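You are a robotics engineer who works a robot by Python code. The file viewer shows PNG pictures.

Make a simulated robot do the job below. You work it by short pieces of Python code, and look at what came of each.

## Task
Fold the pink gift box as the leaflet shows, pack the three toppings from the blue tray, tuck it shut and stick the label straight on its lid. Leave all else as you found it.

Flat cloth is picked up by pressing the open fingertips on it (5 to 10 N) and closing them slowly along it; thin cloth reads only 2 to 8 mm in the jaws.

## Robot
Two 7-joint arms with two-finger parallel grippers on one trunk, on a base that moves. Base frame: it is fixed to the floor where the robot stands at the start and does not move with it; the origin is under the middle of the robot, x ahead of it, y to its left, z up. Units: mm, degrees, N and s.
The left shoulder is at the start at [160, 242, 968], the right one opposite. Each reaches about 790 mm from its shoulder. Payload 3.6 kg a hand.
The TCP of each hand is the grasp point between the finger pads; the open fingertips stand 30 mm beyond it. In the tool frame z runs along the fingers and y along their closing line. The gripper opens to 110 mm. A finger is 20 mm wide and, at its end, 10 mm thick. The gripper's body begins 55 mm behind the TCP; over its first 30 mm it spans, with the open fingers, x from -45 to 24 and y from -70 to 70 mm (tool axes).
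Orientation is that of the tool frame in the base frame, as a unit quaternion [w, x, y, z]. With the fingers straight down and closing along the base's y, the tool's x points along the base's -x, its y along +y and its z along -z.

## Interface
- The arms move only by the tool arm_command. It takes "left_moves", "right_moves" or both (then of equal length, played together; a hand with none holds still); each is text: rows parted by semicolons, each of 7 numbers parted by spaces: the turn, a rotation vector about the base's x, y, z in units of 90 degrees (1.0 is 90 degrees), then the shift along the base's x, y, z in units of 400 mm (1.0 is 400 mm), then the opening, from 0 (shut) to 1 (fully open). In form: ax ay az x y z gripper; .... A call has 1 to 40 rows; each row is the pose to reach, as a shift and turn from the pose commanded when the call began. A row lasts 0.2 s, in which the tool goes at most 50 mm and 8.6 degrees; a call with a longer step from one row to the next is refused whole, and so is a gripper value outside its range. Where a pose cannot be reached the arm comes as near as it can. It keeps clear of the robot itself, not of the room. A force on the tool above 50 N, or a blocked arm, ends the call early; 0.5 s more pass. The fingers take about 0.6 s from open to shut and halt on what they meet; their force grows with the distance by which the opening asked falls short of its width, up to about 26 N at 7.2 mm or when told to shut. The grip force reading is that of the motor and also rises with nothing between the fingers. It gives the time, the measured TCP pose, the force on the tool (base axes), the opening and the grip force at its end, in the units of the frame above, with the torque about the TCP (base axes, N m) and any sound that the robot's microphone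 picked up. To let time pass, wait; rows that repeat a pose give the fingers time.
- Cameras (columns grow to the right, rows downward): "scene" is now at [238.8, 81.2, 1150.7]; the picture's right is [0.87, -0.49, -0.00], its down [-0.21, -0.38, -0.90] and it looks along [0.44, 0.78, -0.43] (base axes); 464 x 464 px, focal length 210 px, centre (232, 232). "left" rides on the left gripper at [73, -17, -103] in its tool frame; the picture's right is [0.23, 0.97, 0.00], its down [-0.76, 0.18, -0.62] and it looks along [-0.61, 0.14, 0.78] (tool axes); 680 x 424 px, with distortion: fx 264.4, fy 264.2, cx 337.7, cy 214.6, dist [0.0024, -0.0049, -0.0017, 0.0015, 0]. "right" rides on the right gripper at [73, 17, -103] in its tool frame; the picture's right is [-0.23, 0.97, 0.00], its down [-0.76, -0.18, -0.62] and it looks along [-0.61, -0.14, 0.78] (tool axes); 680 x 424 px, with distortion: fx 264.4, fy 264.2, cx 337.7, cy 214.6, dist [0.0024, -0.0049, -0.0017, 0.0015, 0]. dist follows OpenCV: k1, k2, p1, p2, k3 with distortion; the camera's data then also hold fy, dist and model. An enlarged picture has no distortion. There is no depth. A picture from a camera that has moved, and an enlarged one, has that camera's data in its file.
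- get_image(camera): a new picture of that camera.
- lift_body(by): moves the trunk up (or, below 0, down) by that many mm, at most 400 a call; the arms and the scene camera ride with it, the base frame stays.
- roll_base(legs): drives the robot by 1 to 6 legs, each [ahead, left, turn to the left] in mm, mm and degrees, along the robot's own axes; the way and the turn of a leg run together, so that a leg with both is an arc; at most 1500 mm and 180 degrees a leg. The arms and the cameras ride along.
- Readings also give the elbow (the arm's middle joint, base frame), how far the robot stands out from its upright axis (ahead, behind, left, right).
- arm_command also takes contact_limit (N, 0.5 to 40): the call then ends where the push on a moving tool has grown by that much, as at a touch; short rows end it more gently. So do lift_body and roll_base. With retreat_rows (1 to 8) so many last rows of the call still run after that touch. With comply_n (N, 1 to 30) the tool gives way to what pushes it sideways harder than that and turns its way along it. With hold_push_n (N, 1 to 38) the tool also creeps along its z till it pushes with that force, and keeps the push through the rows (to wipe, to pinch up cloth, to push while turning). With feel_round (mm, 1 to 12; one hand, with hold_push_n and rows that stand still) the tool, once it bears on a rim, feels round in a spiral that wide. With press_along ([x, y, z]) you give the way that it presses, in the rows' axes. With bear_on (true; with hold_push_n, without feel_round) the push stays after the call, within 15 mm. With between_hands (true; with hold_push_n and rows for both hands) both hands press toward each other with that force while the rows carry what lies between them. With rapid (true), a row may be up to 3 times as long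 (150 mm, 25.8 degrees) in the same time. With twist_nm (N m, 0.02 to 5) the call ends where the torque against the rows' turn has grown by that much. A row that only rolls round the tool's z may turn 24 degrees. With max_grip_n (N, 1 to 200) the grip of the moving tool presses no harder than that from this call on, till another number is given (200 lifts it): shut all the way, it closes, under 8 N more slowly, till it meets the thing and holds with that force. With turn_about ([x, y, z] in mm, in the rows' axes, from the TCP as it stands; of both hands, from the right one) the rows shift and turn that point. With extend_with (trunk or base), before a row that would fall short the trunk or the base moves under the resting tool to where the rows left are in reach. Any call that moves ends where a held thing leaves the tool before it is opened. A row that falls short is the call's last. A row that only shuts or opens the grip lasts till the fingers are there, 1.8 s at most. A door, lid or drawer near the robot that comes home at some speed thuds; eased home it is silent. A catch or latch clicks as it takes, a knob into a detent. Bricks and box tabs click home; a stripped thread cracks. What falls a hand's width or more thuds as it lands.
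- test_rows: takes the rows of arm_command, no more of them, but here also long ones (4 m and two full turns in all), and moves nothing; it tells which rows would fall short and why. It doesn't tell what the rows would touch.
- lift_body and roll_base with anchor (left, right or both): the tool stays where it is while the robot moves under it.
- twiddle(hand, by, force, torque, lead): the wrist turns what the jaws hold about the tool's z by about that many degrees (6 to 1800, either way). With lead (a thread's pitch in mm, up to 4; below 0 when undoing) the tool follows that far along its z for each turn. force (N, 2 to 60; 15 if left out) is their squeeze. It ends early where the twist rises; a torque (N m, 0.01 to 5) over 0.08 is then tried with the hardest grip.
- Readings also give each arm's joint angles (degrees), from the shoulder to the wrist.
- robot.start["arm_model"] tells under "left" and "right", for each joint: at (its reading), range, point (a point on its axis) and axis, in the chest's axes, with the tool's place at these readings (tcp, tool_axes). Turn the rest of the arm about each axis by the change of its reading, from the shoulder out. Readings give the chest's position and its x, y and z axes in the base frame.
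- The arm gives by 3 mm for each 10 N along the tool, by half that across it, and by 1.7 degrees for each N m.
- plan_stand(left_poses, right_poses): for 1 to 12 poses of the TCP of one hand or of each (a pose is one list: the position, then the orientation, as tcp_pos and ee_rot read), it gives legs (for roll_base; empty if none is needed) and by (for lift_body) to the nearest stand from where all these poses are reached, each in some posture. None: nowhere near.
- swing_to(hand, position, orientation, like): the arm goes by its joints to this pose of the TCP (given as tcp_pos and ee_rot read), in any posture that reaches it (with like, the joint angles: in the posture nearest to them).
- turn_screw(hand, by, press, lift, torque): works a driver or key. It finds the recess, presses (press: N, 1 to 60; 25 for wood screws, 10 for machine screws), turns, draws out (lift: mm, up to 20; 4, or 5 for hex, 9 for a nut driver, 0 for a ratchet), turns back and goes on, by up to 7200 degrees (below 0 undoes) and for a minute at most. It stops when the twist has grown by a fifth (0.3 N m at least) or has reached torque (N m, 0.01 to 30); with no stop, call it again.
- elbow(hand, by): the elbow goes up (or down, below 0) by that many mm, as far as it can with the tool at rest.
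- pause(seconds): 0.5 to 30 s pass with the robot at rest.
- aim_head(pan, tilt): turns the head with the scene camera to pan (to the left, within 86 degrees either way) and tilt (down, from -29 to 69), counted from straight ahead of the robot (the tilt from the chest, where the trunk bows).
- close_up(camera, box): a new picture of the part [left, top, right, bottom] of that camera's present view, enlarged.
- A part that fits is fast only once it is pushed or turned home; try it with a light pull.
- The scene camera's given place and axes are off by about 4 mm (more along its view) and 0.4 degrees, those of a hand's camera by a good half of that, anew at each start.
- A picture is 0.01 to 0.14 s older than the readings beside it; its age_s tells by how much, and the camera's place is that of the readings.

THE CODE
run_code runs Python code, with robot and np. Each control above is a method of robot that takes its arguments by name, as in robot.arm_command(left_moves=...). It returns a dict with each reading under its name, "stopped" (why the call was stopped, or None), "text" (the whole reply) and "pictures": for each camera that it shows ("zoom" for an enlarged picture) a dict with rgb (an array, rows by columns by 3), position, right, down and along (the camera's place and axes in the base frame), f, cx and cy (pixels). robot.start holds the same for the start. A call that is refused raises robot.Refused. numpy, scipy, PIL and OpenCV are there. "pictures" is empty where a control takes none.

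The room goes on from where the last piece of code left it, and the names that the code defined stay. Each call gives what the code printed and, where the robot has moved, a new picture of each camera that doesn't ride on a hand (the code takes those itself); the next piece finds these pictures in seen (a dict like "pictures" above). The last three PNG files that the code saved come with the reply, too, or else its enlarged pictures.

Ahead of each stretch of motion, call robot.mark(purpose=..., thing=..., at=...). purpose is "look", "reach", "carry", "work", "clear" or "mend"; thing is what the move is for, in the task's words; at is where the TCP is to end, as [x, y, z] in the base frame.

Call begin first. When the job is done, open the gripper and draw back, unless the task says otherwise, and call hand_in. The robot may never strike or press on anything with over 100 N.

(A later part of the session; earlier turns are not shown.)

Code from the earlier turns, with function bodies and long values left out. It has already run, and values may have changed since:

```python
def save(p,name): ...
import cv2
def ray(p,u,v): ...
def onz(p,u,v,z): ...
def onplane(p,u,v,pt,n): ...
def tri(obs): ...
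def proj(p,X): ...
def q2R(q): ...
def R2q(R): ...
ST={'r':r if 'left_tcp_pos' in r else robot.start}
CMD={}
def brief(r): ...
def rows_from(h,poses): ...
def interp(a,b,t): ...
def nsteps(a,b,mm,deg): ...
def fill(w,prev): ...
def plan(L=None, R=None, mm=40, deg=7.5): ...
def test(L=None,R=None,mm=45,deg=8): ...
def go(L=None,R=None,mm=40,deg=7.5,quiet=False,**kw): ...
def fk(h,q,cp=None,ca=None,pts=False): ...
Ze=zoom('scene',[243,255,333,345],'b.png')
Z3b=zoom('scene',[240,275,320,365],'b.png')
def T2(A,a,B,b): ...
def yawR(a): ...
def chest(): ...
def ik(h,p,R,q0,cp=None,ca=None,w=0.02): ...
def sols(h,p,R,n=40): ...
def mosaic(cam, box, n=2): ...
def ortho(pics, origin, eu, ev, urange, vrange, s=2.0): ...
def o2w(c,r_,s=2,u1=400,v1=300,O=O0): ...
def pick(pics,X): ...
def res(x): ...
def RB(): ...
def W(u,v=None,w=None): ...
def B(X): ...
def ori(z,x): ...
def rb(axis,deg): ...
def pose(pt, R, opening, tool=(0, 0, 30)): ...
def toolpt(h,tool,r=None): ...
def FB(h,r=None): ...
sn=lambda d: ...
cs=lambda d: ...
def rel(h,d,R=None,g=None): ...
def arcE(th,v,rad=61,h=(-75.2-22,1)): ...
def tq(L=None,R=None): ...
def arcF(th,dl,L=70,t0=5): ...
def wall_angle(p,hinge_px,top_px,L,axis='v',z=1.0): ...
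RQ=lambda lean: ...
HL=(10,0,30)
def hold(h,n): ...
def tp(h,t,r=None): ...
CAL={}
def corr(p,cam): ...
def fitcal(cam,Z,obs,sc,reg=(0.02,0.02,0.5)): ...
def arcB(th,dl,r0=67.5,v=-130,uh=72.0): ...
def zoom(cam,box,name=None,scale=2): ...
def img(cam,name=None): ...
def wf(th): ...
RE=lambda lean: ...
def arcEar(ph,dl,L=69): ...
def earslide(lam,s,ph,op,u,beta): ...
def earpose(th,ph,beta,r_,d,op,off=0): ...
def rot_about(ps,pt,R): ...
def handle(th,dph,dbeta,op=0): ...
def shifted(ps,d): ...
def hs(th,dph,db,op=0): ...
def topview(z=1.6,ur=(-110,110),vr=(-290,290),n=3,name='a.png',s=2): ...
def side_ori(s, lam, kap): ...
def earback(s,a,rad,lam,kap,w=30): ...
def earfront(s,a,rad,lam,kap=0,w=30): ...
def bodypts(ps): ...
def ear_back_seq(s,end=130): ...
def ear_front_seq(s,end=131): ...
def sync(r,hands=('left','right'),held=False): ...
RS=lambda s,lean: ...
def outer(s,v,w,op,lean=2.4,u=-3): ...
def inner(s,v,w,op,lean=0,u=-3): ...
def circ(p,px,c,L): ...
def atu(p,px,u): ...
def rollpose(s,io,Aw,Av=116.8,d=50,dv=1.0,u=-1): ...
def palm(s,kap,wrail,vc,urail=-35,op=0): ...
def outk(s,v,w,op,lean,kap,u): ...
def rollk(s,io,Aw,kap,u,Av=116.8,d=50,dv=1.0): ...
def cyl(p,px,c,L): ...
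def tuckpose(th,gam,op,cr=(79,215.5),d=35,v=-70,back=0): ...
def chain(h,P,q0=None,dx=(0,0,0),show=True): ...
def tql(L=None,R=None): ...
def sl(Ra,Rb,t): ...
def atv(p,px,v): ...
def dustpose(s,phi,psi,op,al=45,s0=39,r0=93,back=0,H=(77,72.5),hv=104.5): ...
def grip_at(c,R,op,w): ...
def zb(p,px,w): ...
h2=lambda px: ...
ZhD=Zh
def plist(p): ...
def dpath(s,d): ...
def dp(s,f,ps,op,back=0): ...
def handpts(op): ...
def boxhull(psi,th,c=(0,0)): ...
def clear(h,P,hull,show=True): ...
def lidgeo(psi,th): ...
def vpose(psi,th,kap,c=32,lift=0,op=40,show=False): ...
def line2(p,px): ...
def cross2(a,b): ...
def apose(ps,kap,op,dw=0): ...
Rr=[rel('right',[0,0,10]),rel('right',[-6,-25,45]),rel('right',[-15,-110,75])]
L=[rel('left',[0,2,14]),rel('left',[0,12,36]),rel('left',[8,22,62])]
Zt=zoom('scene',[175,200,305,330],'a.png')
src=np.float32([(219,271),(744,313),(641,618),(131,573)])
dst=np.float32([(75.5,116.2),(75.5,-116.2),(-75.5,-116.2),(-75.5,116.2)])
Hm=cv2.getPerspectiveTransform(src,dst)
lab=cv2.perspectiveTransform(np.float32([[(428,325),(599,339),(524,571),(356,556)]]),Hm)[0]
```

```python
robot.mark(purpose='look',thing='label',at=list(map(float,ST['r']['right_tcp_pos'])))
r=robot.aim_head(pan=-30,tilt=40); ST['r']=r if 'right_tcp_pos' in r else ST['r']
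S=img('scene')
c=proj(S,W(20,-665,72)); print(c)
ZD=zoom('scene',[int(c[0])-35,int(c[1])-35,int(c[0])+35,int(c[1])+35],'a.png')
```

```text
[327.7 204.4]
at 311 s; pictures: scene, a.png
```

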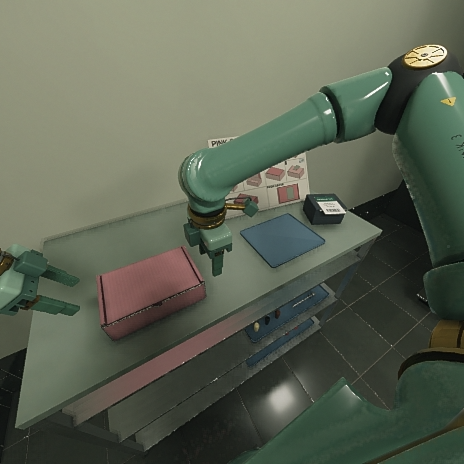

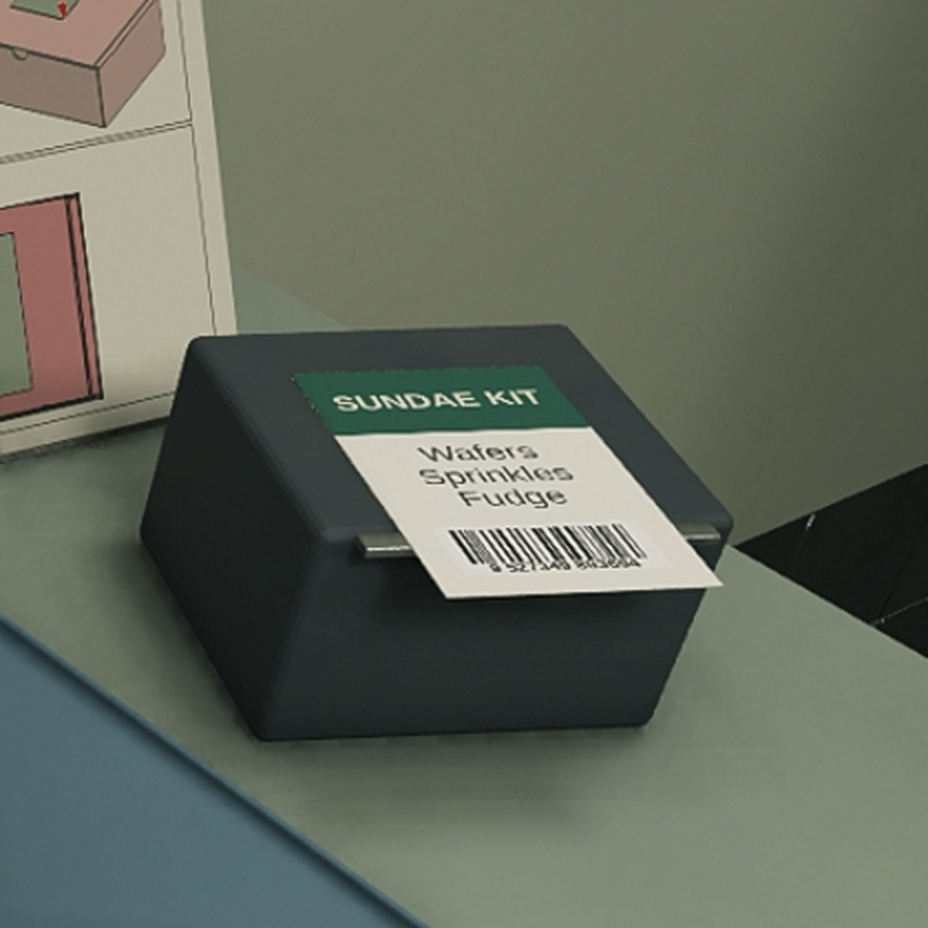

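```python
cD=[(446,599),(722,585),(542,365),(292,374)]
cE=[(95,434),(497,615),(707,276),(357,159)]; c3=[(218,571),(500,724),(662,429),(411,319)]
LB=[]
for a,b,c in zip(cD,cE,c3):
    X,e=tri([(ZD,*h2(a)),(corr(Ze,'scene'),*h2(b)),(corr(Z3b,'scene'),*h2(c))]); print(B(X).round(1),e,zb(ZD,h2(a),72)); LB.append(B(X))
X,e=tri([(ZD,*h2((292,374))),(ZhD,107,231)]); print('BL with hand cam',B(X).round(1),e)
X,e=tri([(ZD,*h2((366,547))),(ZhD,79,93)]); print('bar with hand cam',B(X).round(1),e)
print('bottom corners',zb(ZD,h2((258,740)),-1),zb(ZD,h2((650,725)),-1),zb(ZD,h2((141,538)),-1))
print('bar front',zb(ZD,h2((366,547)),72),zb(ZD,h2((720,535)),72))
print(CAL)
```

```text
[ -20.5 -604.9   76.9] [3.3, 0.9, 2.5] [ -20.7 -608.1   72. ]
[ -53.  -672.5   76.9] [2.6, 0.6, 2.1] [ -52.5 -677.1   72. ]
[  46.7 -720.7   78.6] [2.6, 0.4, 2.4] [  49.7 -728.2   72. ]
[  79.9 -653.8   77.7] [2.3, 0.3, 2.1] [  82.7 -659.5   72. ]
BL with hand cam [  55.9 -623.4   96.6] [0.3, 0.3]
bar with hand cam [  10.1 -611.4   69.1] [0.9, 0.9]
bottom corners [  18.9 -604.7   -1. ] [ -32.6 -709.7   -1. ] [ 113.2 -650.1   -1. ]
bar front [   7.1 -608.5   72. ] [ -36.4 -697.    72. ]
{'right': array([2.3, 2.5, 1.7]), 'left': array([-1.4, -2. , -0.7]), 'scene': array([ 2.8,  1.7, -0.4])}
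at 311 s; pictures: none, as the robot has not moved
```

```python
def labR(hd,pit): return ori([cs(pit)*cs(hd),cs(pit)*sn(hd),-sn(pit)],[sn(hd),-cs(hd),0])
LH=-26.5; LE=np.array([-36.6,-642.6,72.0]); ld=np.array([cs(LH),sn(LH),0])
Rl=labR(LH,3)
pre=pose(LE-32*ld+[0,0,1.5],Rl,30)
R0_=CMD['right'][1]
P=[pose([-80,-330,130],sl(R0_,Rl,0.4),45),pose([-84,-530,100],sl(R0_,Rl,0.85),32),pre]
print(tq(R=P+[pose(LE+18*ld,Rl,30)]))
clear('right',P+[pose(LE+18*ld,Rl,30)],boxhull(90,90))
robot.mark(purpose='reach',thing='label',at=list(pose(LE+18*ld,Rl,30)[0]))
r=go(R=P,mm=42)
ZR=img('right','c.png')
S=img('scene'); c=proj(S,W(-20,-650,72))
ZD2=zoom('scene',[int(c[0])-35,int(c[1])-35,int(c[0])+35,int(c[1])+35],'a.png')
```

```text
every row is in reach
right 16 [(56, 130), (84, 124), (107, 118), (117, 114), (146, 110), (166, 102), (183, 95), (204, 89), (230, 84), (257, 70), (283, 55), (312, 39), (341, 24), (370, 9), (381, 8), (392, 8)]
t=314.7 stopped=None
 left p=[532.7, 824.6, 968.6] z=[0.05, -0.47, -0.88] y=[1.0, 0.1, 0.0] F=[-0.7, 1.0, -0.5] T=[0.02, 0.04, 0.01] open=65.7 grip=0.0
 right p=[528.8, 52.9, 893.8] z=[0.93, -0.36, -0.06] y=[-0.06, 0.02, -1.0] F=[-0.8, 0.4, 0.2] T=[-0.03, 0.01, -0.02] open=30.2 grip=0.0
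  >right joints allow a turn about the tool's z of: [90.0, -250.0]
at 315 s; pictures: scene, c.png, a.png
```

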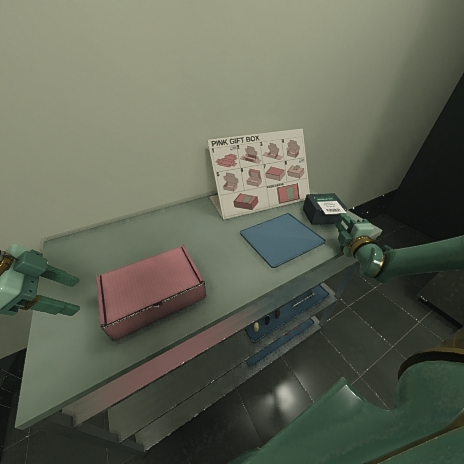

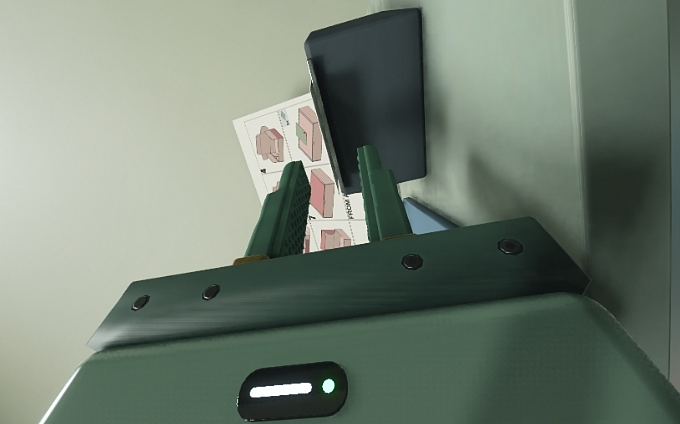

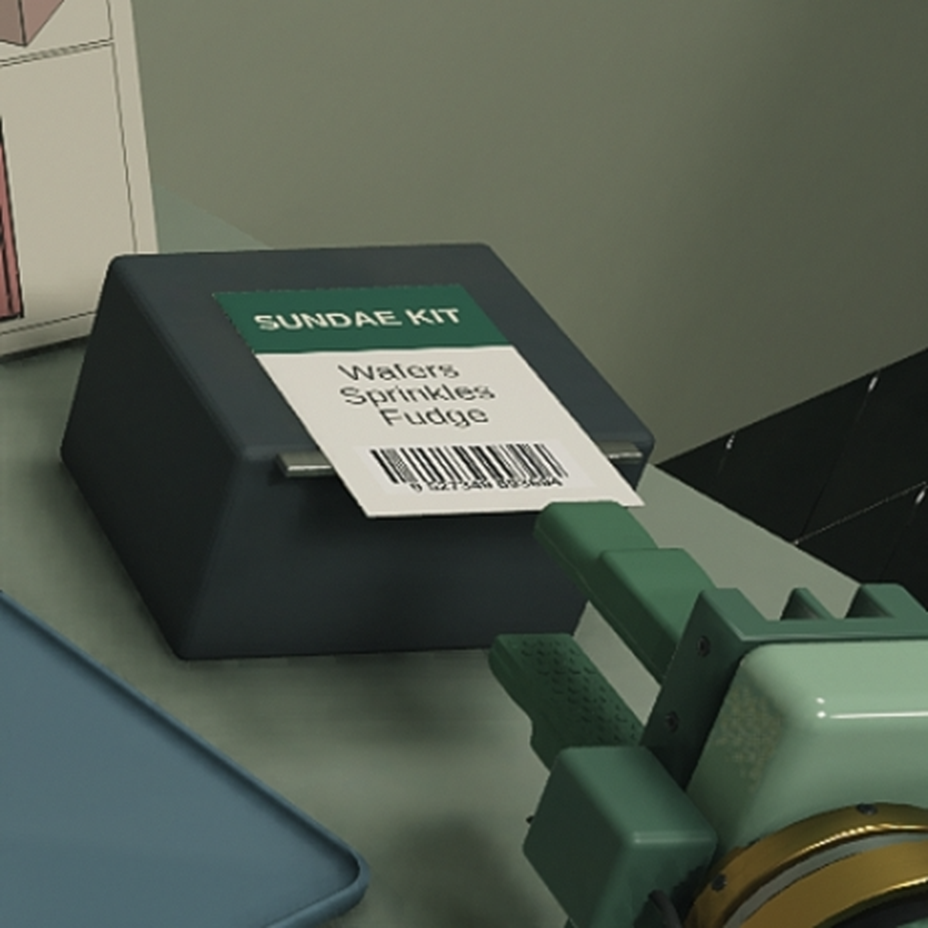

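```python
ZRz=zoom('right',[220,40,460,210],'c.png',1.5)
print(toolpt('right',(0,0,30)),B(CMD['right'][0]+CMD['right'][1].apply((0,0,30))))
for nm,X in dict(FL=(-20.7,-608,72),FR=(-52.5,-677,72),BR=(49.7,-728,72),BL=(82.7,-659.5,72)).items(): print(nm,(proj(ZRz,W(X))*1.5).round(),(proj(ZD2,W(X))*2).round())
r=ST['r']; Rr=q2R(r['right_ee_rot']); p=np.array(r['right_tcp_pos'])
print([(proj(ZD2,p+Rr.apply((x,y,30)))*2).round().tolist() for x in(-10,10) for y in(-25,-15,15,25)])
```

```text
[ -63.3 -627.4   71. ] [ -65.2 -628.3   73.5]
FL [528. 570.] [367. 518.]
FR [422. 158.] [643. 504.]
BR [426.  58.] [463. 284.]
BL [497. 354.] [213. 293.]
[[541.0, 501.0], [529.0, 534.0], [495.0, 633.0], [484.0, 664.0], [619.0, 498.0], [606.0, 532.0], [570.0, 630.0], [558.0, 662.0]]
at 315 s; pictures: c.png
```

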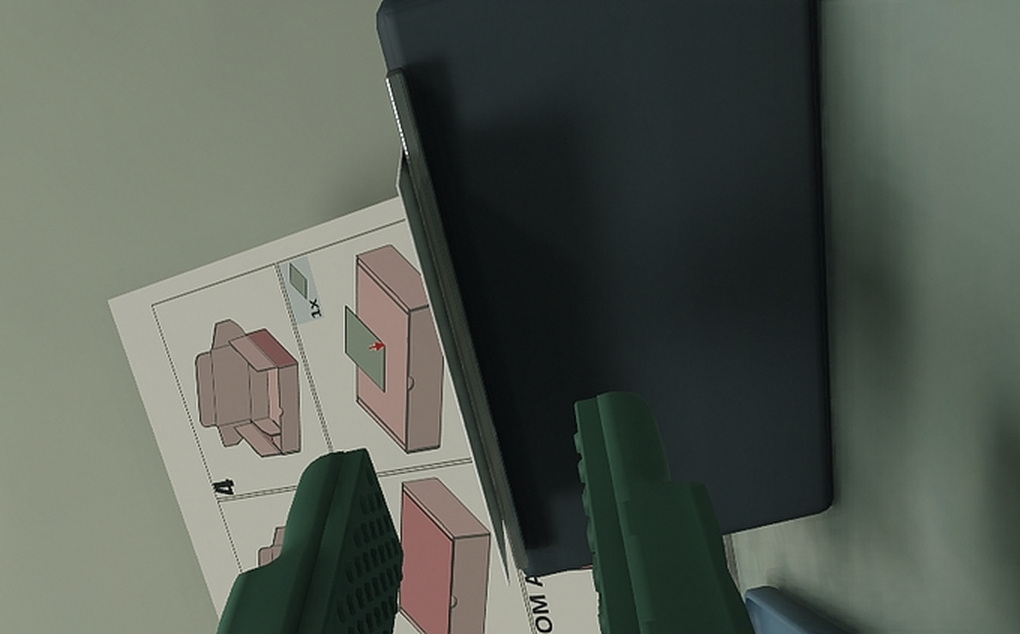

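```python
Q=[]
for a,b in[((509,584),(367,518)),((397,186),(643,504))]:
    X,e=tri([(ZRz,a[0]/1.5,a[1]/1.5),(ZD2,*h2(b))]); print(B(X).round(1),e); Q.append(B(X))
for a,b in[((387,72),(641,455)),((524,571),(287,466))]:
    X,e=tri([(ZRz,a[0]/1.5,a[1]/1.5),(ZD2,*h2(b))]); print('bar',B(X).round(1),e)
print(np.linalg.norm(Q[0]-Q[1]),(Q[0]+Q[1])/2, np.degrees(np.arctan2(Q[1][0]-Q[0][0],Q[0][1]-Q[1][1])))
for w in(73,75,77):
    C=np.array([zb(ZD2,h2(px),w) for px in[(367,518),(643,504),(463,284),(213,293)]]); print(w,C[:,:2].tolist(),np.linalg.norm(C[0]-C[1]).round(1),np.linalg.norm(C[0]-C[3]).round(1),np.degrees(np.arctan2(*((C[2]+C[3]-C[0]-C[1])[1::-1]))).round(1))
```

```text
[ -22.6 -605.6   75.2] [1.2, 1.2]
[ -55.1 -672.7   75.8] [1.0, 1.0]
bar [ -38.5 -694.3   74.5] [1.1, 1.1]
bar [   4.9 -605.1   74.3] [0.1, 0.1]
74.5918355208191 [ -38.8 -639.2   75.5] -25.851229346418805
73 [[-21.6, -606.5], [-53.3, -675.3], [48.5, -726.3], [81.4, -657.8]] 75.8 115.1 -26.5
75 [[-23.3, -603.8], [-54.8, -672.3], [46.5, -722.9], [79.2, -654.9]] 75.4 114.5 -26.5
77 [[-25.0, -601.0], [-56.4, -669.2], [44.5, -719.6], [77.0, -651.9]] 75.1 114.0 -26.5
at 315 s; pictures: none, as the robot has not moved
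```

```python
LE=np.array([-38.9,-639.3,76.0]); Rl=labR(LH,0.5)
r=go(R=[pose(LE-8*ld,Rl,24),pose(LE+16.5*ld,Rl,14)],mm=[25,10],quiet=True); print(r['stopped'],FB('right'),toolpt('right',(0,0,30)))
r=go(R=[pose(LE+16.5*ld,Rl,0),(None,)],max_grip_n=200); print(FB('right'),toolpt('right',(0,0,30)))
ZR=zoom('right',[220,40,460,210],'c.png',1.5)
ZD3=zoom('scene',[int(c[0])-35,int(c[1])-35,int(c[0])+35,int(c[1])+35],'a.png')
```

```text
None [ 0.1 -0.6  0.1] [ -23.6 -646.    74.3]
t=316.6 stopped=None
 left p=[532.4, 824.7, 968.7] z=[0.05, -0.47, -0.88] y=[1.0, 0.09, 0.0] F=[-0.4, 0.2, 0.6] T=[0.02, -0.02, -0.01] open=65.7 grip=0.1
 right p=[569.6, 38.3, 895.7] z=[0.93, -0.36, -0.01] y=[-0.01, 0.01, -1.0] F=[0.2, -0.4, 2.1] T=[-0.08, -0.1, 0.01] open=0.0 grip=24.6
  >right joints allow a turn about the tool's z of: [80.0, -260.0]
[ 0.2 -0.4  2.1] [ -23.9 -645.6   74.3]
at 317 s; pictures: scene, c.png, a.png
```

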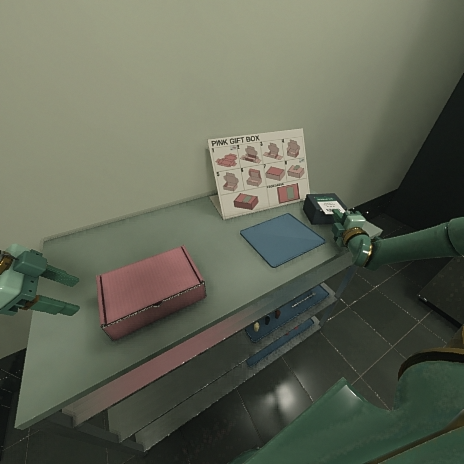

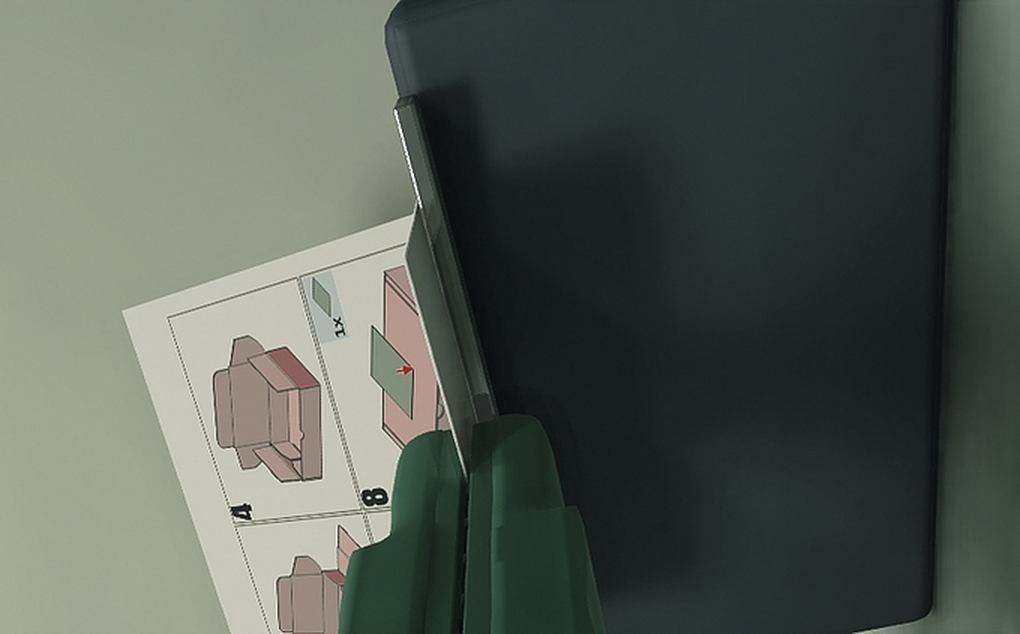

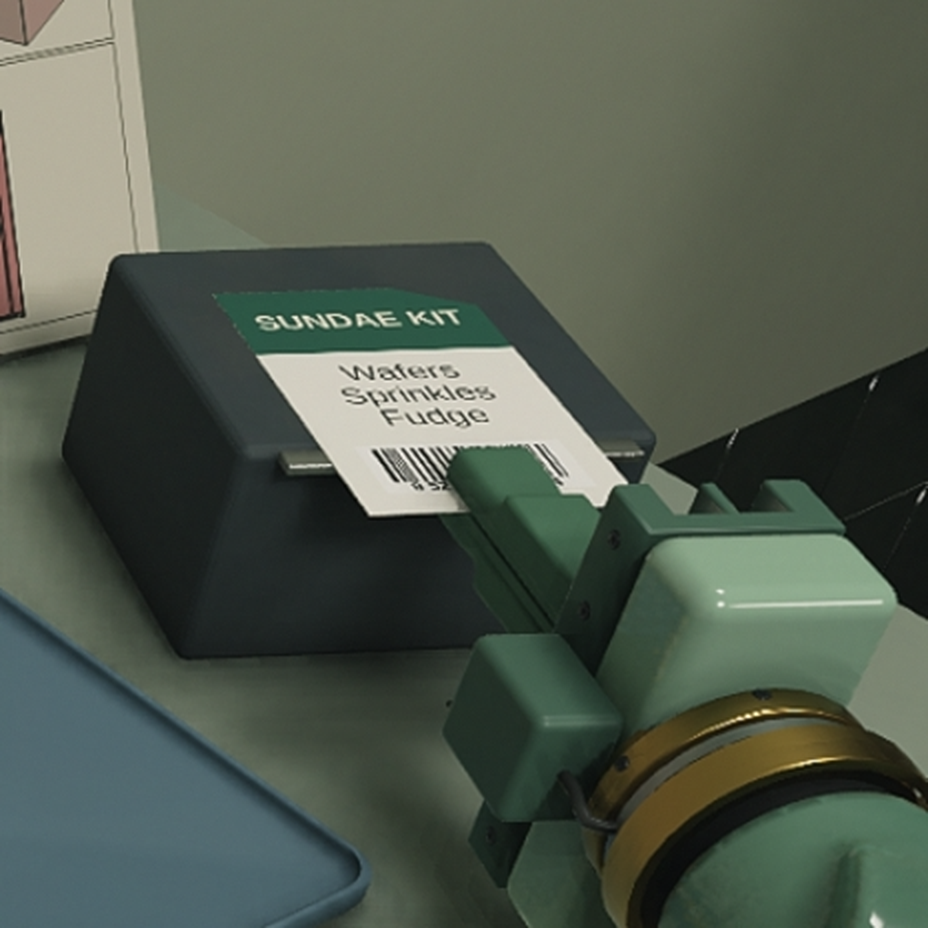

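```python
robot.mark(purpose='carry',thing='label',at=list(pose([-40,-21,90],labR(0,8),0)[0]))
g=LE+16.5*ld
r=go(R=[pose(g+[0,0,6]-1*ld,labR(LH,0.5),0),pose(g+[0,0,16]-5*ld,Rl,0),pose(g+[0,0,32]-14*ld,Rl,0)],mm=[3,6,10],contact_limit=12)
print(FB('right'),toolpt('right',(0,0,30)))
ZR=zoom('right',[220,20,460,190],'c.png',1.5)
ZD3=zoom('scene',[int(c[0])-35,int(c[1])-35,int(c[0])+35,int(c[1])+35],'a.png')
```

```text
t=318.8 stopped=None
 left p=[532.3, 824.6, 968.8] z=[0.05, -0.47, -0.88] y=[1.0, 0.09, 0.0] F=[-0.3, 0.0, 0.5] T=[0.03, 0.01, -0.02] open=65.7 grip=0.0
 right p=[558.2, 42.9, 928.0] z=[0.93, -0.36, -0.02] y=[-0.02, 0.01, -1.0] F=[-0.2, 0.9, -0.1] T=[0.01, 0.02, 0.0] open=0.0 grip=24.5
  >right joints allow a turn about the tool's z of: [90.0, -250.0]
[-0.1  0.9 -0.1] [ -34.9 -640.   106.4]
at 319 s; pictures: scene, c.png, a.png
```

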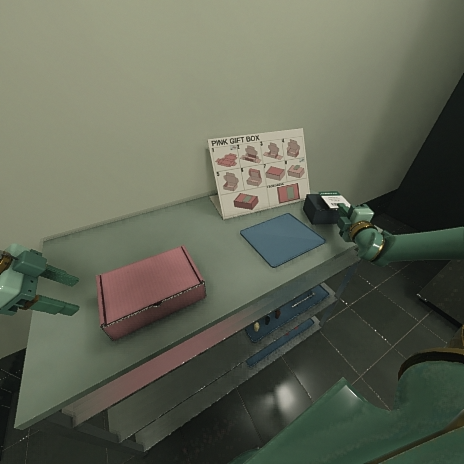

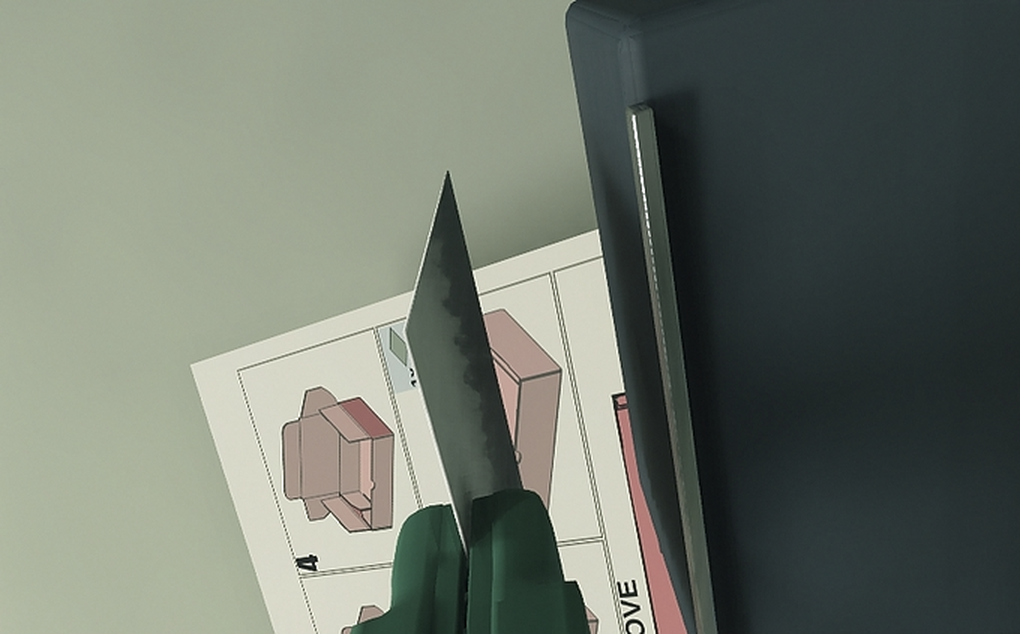

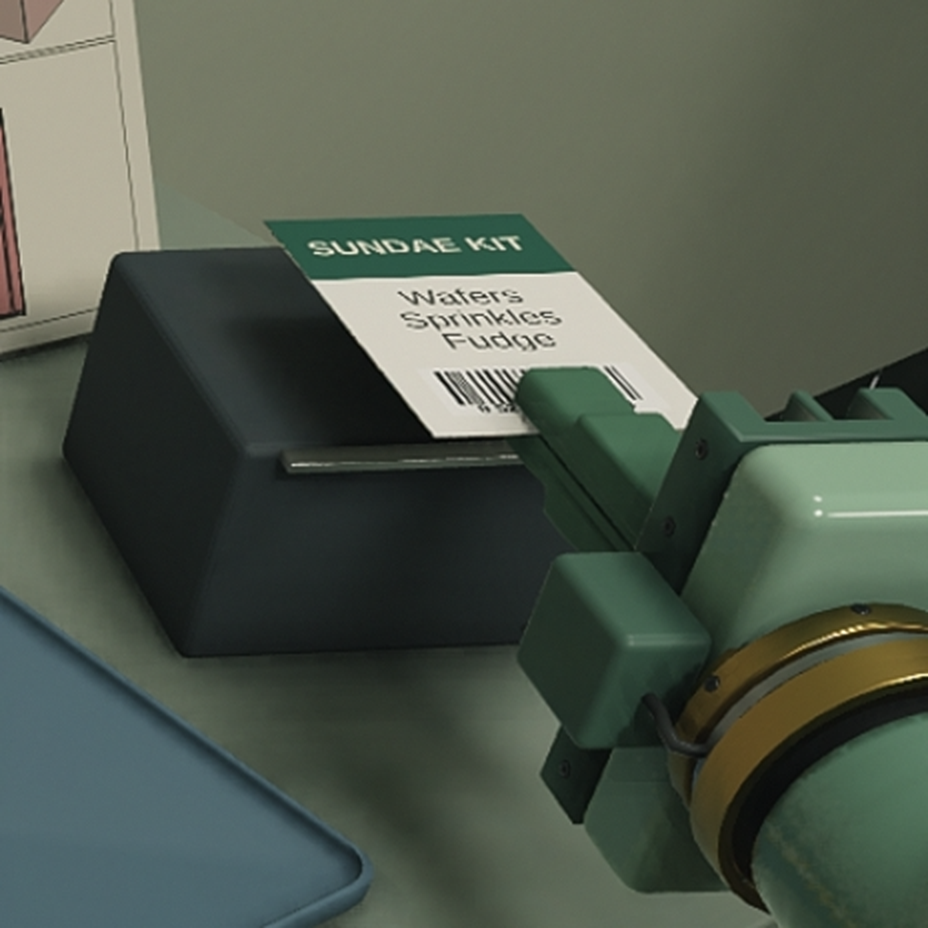

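```python
PIT=8; Rpl=labR(-0.15,PIT)
LC=np.array([0.2,-21.9])
def labpose(dw,op=0,du=0,dv=0,R=None): return pose([LC[0]+57.5-98.6*cs(PIT)+du,LC[1]+0.7+dv,72.5+98.6*sn(PIT)+dw],R or Rpl,op)
Rr=[pose([-48,-520,122],sl(Rl,Rpl,0.25),0),pose([-46,-260,122],sl(Rl,Rpl,0.8),0),pose([-42,-60,112],Rpl,0),labpose(12)]
RP=side_ori(1,12,0)
L=[rel('left',[2,-4,0]),pose([10,110,138],side_ori(1,22,0),45,HL),pose([48,60,125],side_ori(1,14,0),10,HL),pose([60,30,112],RP,0,HL)]
print(tq(L=L,R=Rr)); clear('right',Rr,boxhull(90,90))
r=go(L=L,R=Rr,mm=[40,42,36,20])
robot.mark(purpose='look',thing='label',at=list(map(float,r['right_tcp_pos'])))
robot.aim_head(pan=0,tilt=45)
Zt=zoom('scene',[185,200,305,320],'a.png')
ZR=img('right','c.png'); ZL=img('left','b.png')
```

```text
every row is in reach
right 17 [(348, 45), (315, 51), (282, 56), (252, 57), (222, 58), (192, 59), (173, 60), (142, 61), (119, 62), (91, 63), (53, 61), (49, 60), (32, 58), (30, 57), (28, 56), (21, 49), (14, 42)]
  !! left is 4.3 off its aim
t=323.0 stopped=None
 left p=[619.2, 702.9, 960.5] z=[0.02, -0.19, -0.98] y=[1.0, 0.08, 0.0] F=[-0.3, 0.3, 0.3] T=[-0.05, 0.02, 0.0] open=0.0 grip=20.5
 right p=[494.5, 645.8, 921.0] z=[0.99, 0.08, -0.15] y=[-0.15, -0.01, -0.99] F=[0.0, -0.1, -0.3] T=[-0.01, 0.0, 0.02] open=0.0 grip=24.5
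  >left joints allow a turn about the tool's z of: [160.0, -200.0]
  >right joints allow a turn about the tool's z of: [200.0, -290.0]
at 324 s; pictures: scene, a.png, c.png, b.png
```

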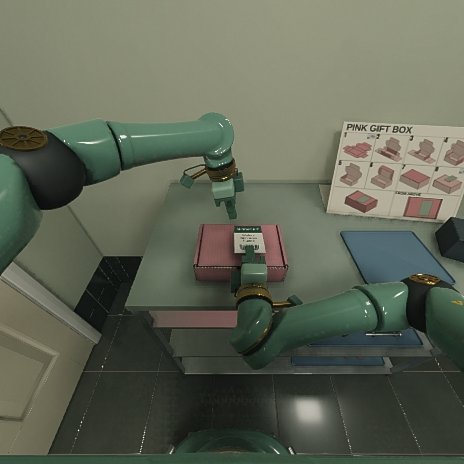

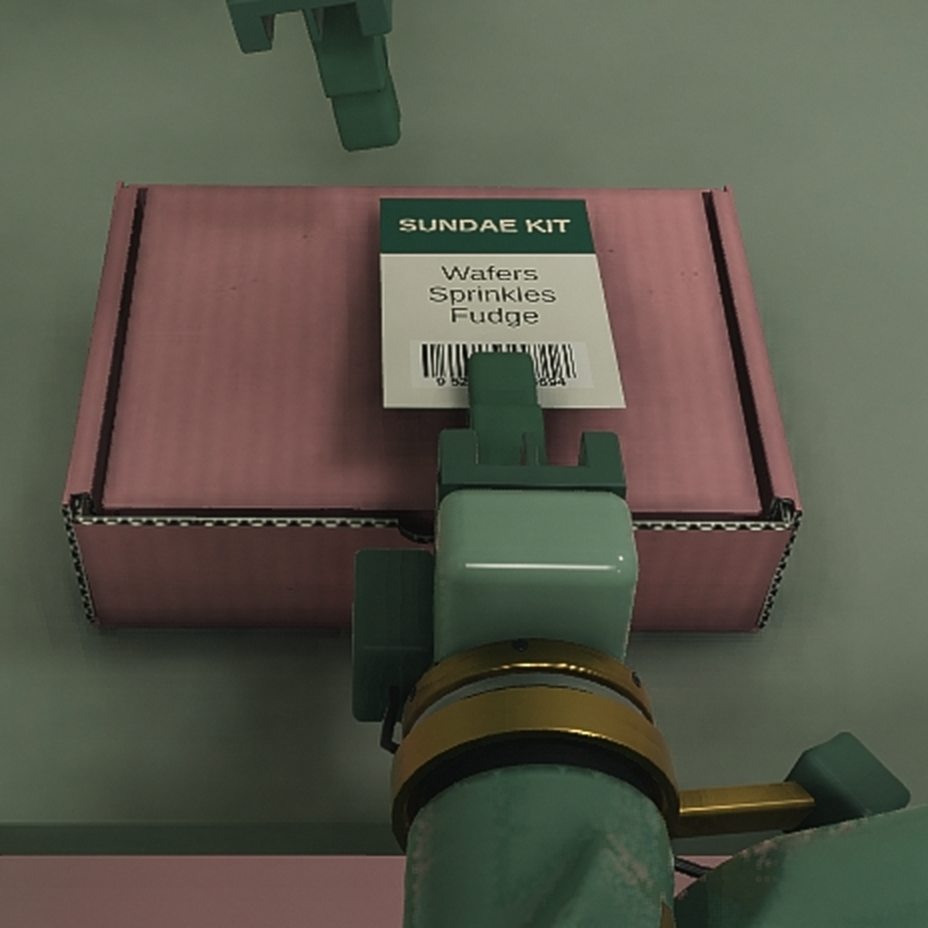

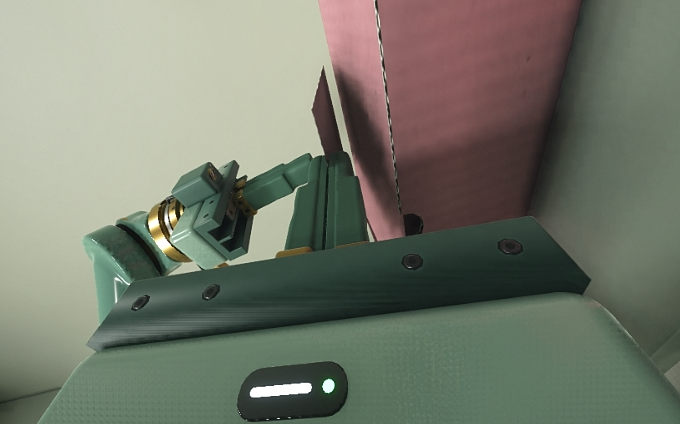

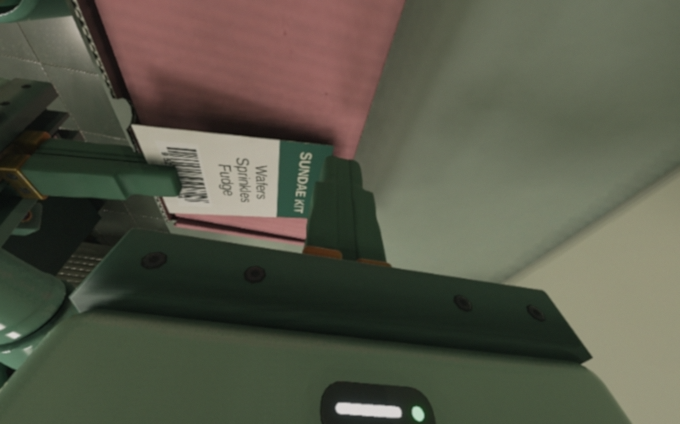

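```python
r=ST['r']; Rr=q2R(r['right_ee_rot']); p=np.array(r['right_tcp_pos'])
cs4=[(384,407),(625,408),(585,199),(379,198)]
C=np.array([B(onplane(Zt,*h2(px),p,Rr.apply([0,1,0]))) for px in cs4]); print(C.round(1))
print('size',np.linalg.norm(C[0]-C[1]).round(1),np.linalg.norm(C[2]-C[3]).round(1),np.linalg.norm(C[0]-C[3]).round(1),np.linalg.norm(C[1]-C[2]).round(1))
print('yaw long',np.degrees(np.arctan2(*((C[2]+C[3]-C[0]-C[1])[1::-1]))).round(2),'yaw short',np.degrees(np.arctan2((C[1]+C[2]-C[0]-C[3])[0],(C[0]+C[3]-C[1]-C[2])[1])).round(2))
Ld=np.array([zb(Zt,h2(px),72.5) for px in[(102,508),(759,513),(702,190),(147,187)]]); print('lid',Ld,Ld.mean(0),np.degrees(np.arctan2((Ld[1]+Ld[2]-Ld[0]-Ld[3])[0],(Ld[0]+Ld[3]-Ld[1]-Ld[2])[1])).round(2))
O=np.array([zb(Zt,h2(px),72) for px in[(62,506),(803,512),(731,187),(118,184)]]); print('outer',O,O.mean(0))
for a,b in[((132,124),(384,407)),((333,145),(379,198)),((170,213),(625,408))]:
    X,e=tri([(ZL,*a),(Zt,*h2(b))]); print('L',B(X).round(1),e)
for a,b in[((323,66),(585,199)),((312,109),(625,408))]:
    X,e=tri([(ZR,*a),(Zt,*h2(b))]); print('R',B(X).round(1),e)
print(toolpt('right',(0,0,30)),B(CMD['right'][0]+CMD['right'][1].apply((0,0,30))),toolpt('left',HL))
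```

```text
[[-54.3  13.7  97.7]
 [-54.  -60.9  97.4]
 [ 57.8 -60.2  80.8]
 [ 57.5  15.   81.2]]
size 74.6 75.2 113.0 113.0
yaw long 0.51 yaw short 0.23
lid [[ -74.7  101.5   72.5]
 [ -75.4 -103.    72.5]
 [  71.8 -106.1   72.5]
 [  72.2  102.1   72.5]] [-1.5 -1.4 72.5] -0.15
outer [[ -73.6  114.1   72. ]
 [ -74.6 -116.9   72. ]
 [  74.  -117.4   72. ]
 [  74.3  113.3   72. ]] [ 0.  -1.7 72. ]
L [-55.6  14.2  98.8] [0.5, 0.5]
L [56.7 15.7 81.1] [0.9, 0.9]
L [-54.5 -61.1  98.7] [0.7, 0.7]
R [ 53.7 -58.8  84.4] [0.7, 0.7]
R [-56.4 -60.  100. ] [0.4, 0.4]
[-40.8 -20.5  95.6] [-39.9 -21.2  98.2] [ 59.   29.2 108.1]
at 324 s; pictures: none, as the robot has not moved
```

```python
Rpl=labR(-0.65,PIT)
Rr=[labpose(7,0,0.8,1.7),labpose(2.6,0,0.8,1.7)]
L=[pose([58,-10,98],RP,0,HL),pose([57,-19,84],RP,0,HL)]
robot.mark(purpose='carry',thing='label',at=list(Rr[-1][0]))
r=go(L=L,R=Rr,mm=[14,7])
print(FB('right'),toolpt('right',(0,0,30)),toolpt('left',HL))
Zt=zoom('scene',[185,200,305,320],'a.png')
ZR=zoom('right',[240,40,440,190],'c.png',1.5)
C=np.array([B(onplane(Zt,*h2(px),np.array(r['right_tcp_pos']),q2R(r['right_ee_rot']).apply([0,1,0]))) for px in cs4])
```

```text
!! left is 4.6 off its aim
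t=326.2 stopped=None
 left p=[619.6, 654.3, 932.4] z=[0.02, -0.19, -0.98] y=[1.0, 0.08, 0.0] F=[-0.2, -0.2, -0.1] T=[-0.02, 0.02, -0.01] open=0.0 grip=20.0
 right p=[495.0, 647.7, 912.4] z=[0.99, 0.08, -0.15] y=[-0.15, -0.01, -0.99] F=[0.7, -0.4, -0.3] T=[-0.01, -0.05, -0.05] open=0.0 grip=24.0
  >left joints allow a turn about the tool's z of: [160.0, -200.0]
  >right joints allow a turn about the tool's z of: [200.0, -290.0]
[ 0.7 -0.5 -0.3] [-40.2 -18.9  87. ] [ 55.  -19.2  80. ]
at 326 s; pictures: scene, a.png, c.png
```

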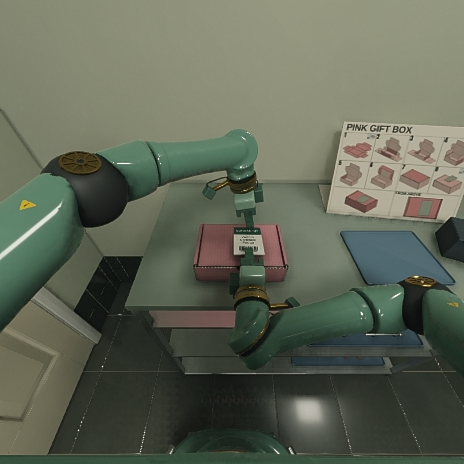

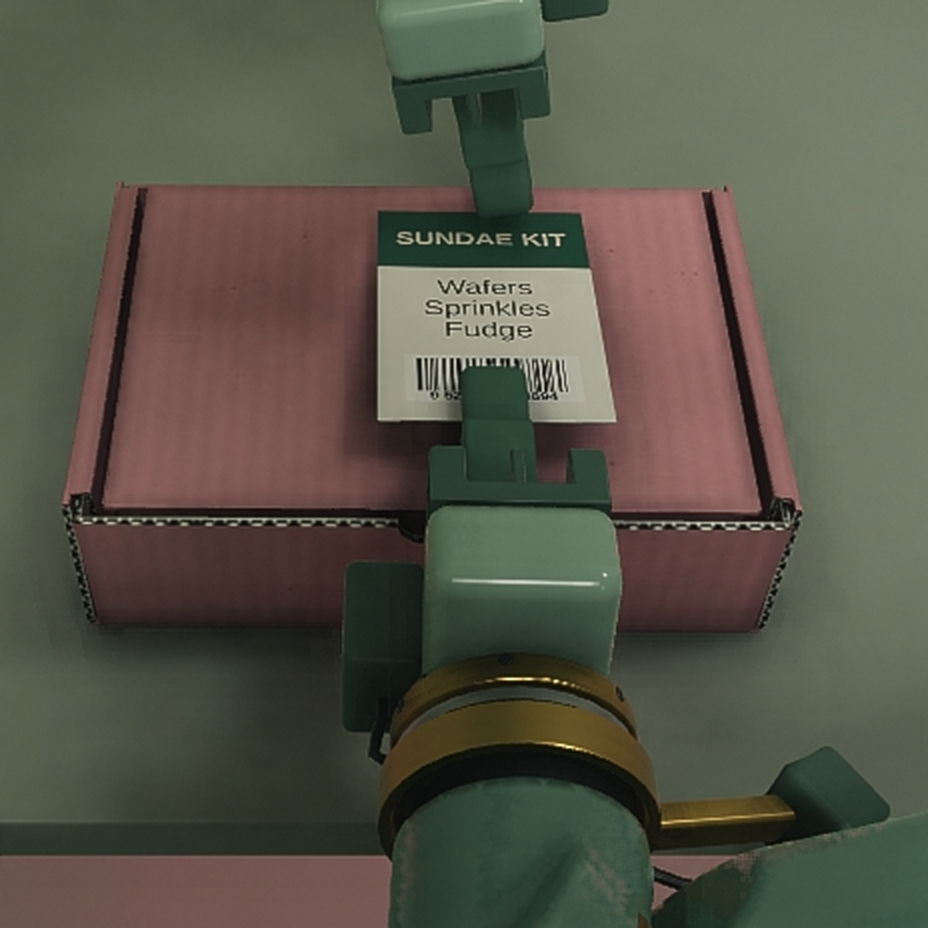

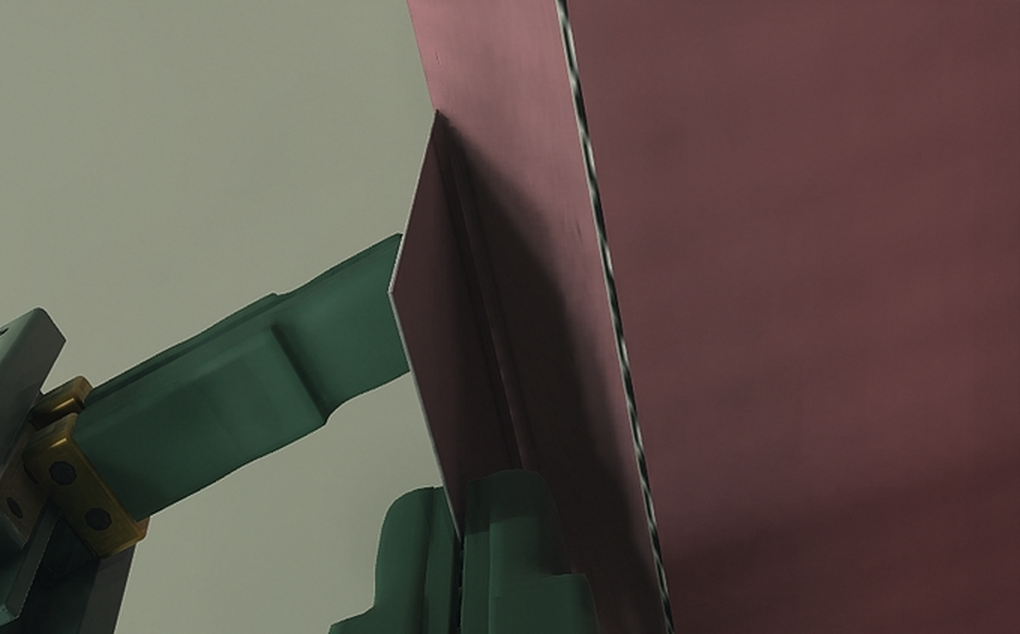

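```python
cs4=[(378,420),(617,421),(581,213),(378,211)]
C=np.array([B(onplane(Zt,*h2(px),np.array(r['right_tcp_pos']),q2R(r['right_ee_rot']).apply([0,1,0]))) for px in cs4]); print(C.round(1),C.mean(0))
yl=np.degrees(np.arctan2(*((C[2]+C[3]-C[0]-C[1])[1::-1]))); print(yl)
assert abs(C.mean(0)[1]+21.7)<2 and abs(yl)<1
robot.mark(purpose='work',thing='label',at=list(pose([57,-19,74],RP,0,HL)[0]))
r=go(L=[(None,)]*6,hold_push_n=5,press_along=[0,0,-1],bear_on=True)
print(FB('left'),FB('right'),toolpt('left',HL))
Zt=zoom('scene',[185,200,305,320],'a.png')
ZR=zoom('right',[240,40,440,190],'c.png',1.5)
```

```text
[[-52.3  15.7  89. ]
 [-51.8 -59.5  88.5]
 [ 59.8 -59.6  71.9]
 [ 60.   15.5  72.4]] [  3.9 -22.   80.5]
-0.07741441038467407
t=327.5 stopped=None
 left p=[620.0, 655.0, 927.3] z=[0.02, -0.19, -0.98] y=[1.0, 0.08, 0.0] F=[0.2, 0.2, 3.9] T=[-0.04, 0.01, 0.01] open=0.0 grip=20.2
 right p=[494.9, 647.7, 912.3] z=[0.99, 0.08, -0.15] y=[-0.15, -0.01, -0.99] F=[-0.2, -0.8, -0.4] T=[-0.06, -0.07, -0.01] open=0.0 grip=24.6
  >left joints allow a turn about the tool's z of: [160.0, -200.0]
[0.2 0.2 3.9] [-0.3 -0.8 -0.4] [ 55.5 -18.5  74.9]
at 328 s; pictures: scene, a.png, c.png
```

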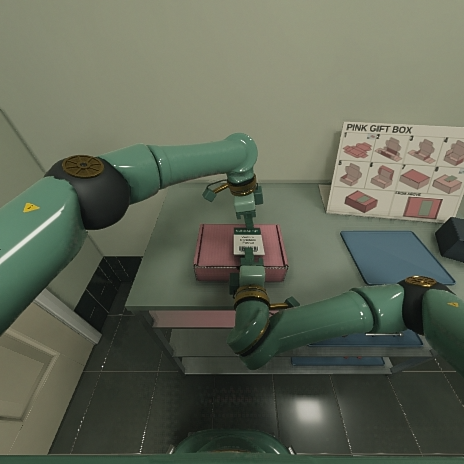

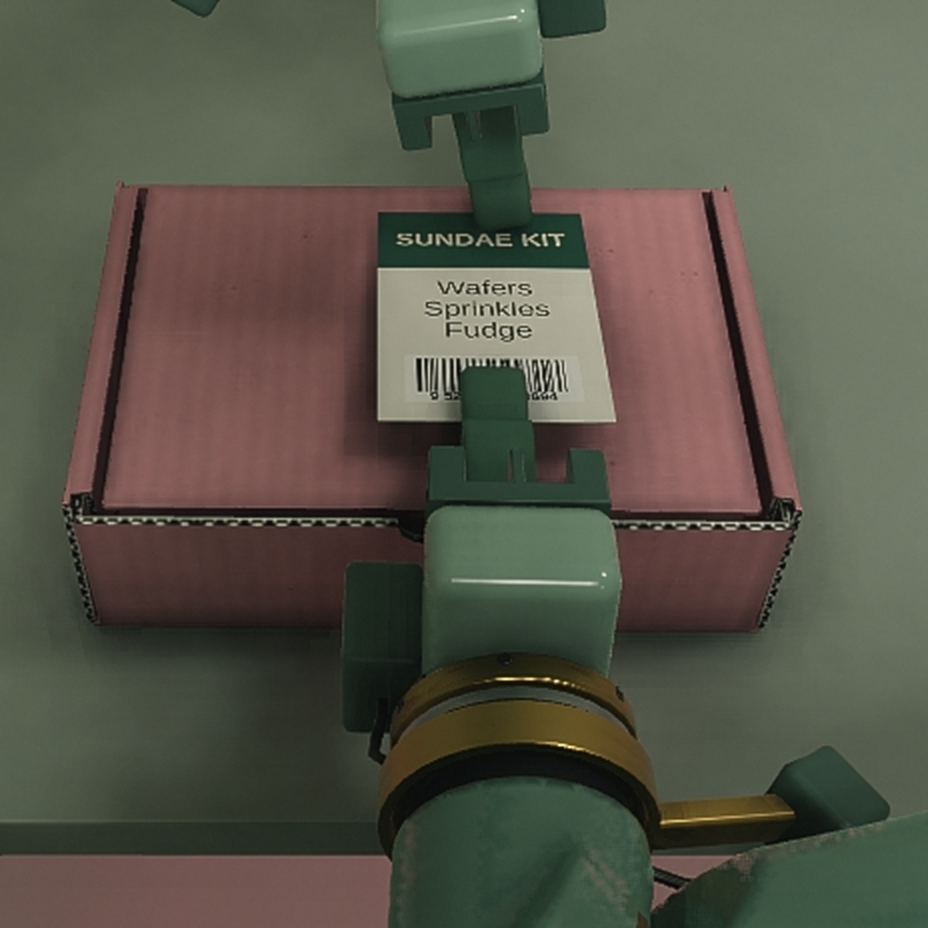

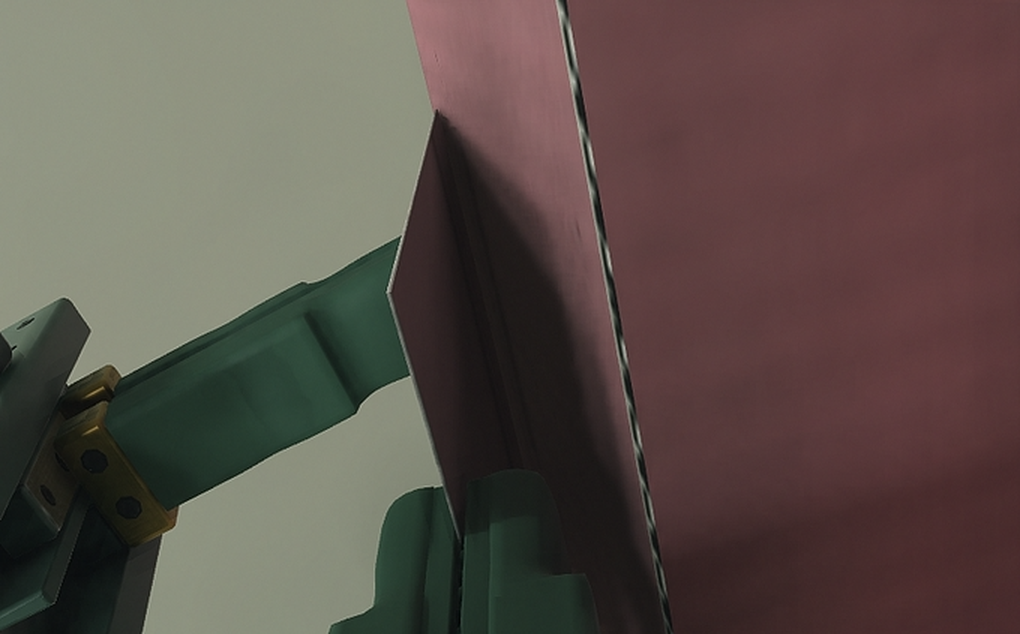

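```python
a=labpose(2.8,6,0.8,1.7)
P=[a,(None,),shifted(a,[-12,0,0.5]),shifted(a,[-26,0,1]),shifted(labpose(2.8,12,0.8,1.7),[-42,-6,14])]
robot.mark(purpose='clear',thing='label',at=list(P[-1][0]))
r=go(R=P,mm=[10,10,6,7,18])
print(FB('left'),FB('right'),toolpt('left',HL))
Zt=zoom('scene',[185,200,305,320],'a.png')
ZR=zoom('right',[240,40,440,190],'c.png',1.5)
```

```text
t=330.6 stopped=None
 left p=[620.2, 653.5, 924.6] z=[0.02, -0.19, -0.98] y=[1.0, 0.08, 0.0] F=[-0.8, -0.6, 5.6] T=[0.03, 0.02, -0.01] open=0.0 grip=21.1
 right p=[455.2, 636.9, 927.5] z=[0.99, 0.08, -0.15] y=[-0.15, -0.01, -0.99] F=[-1.0, -0.5, -0.2] T=[0.02, 0.0, 0.06] open=12.1 grip=0.2
  >right joints allow a turn about the tool's z of: [190.0, -260.0]
[-0.9 -0.5  5.6] [-1.  -0.4 -0.2] [ 55.5 -20.   72.2]
at 331 s; pictures: scene, a.png, c.png
```

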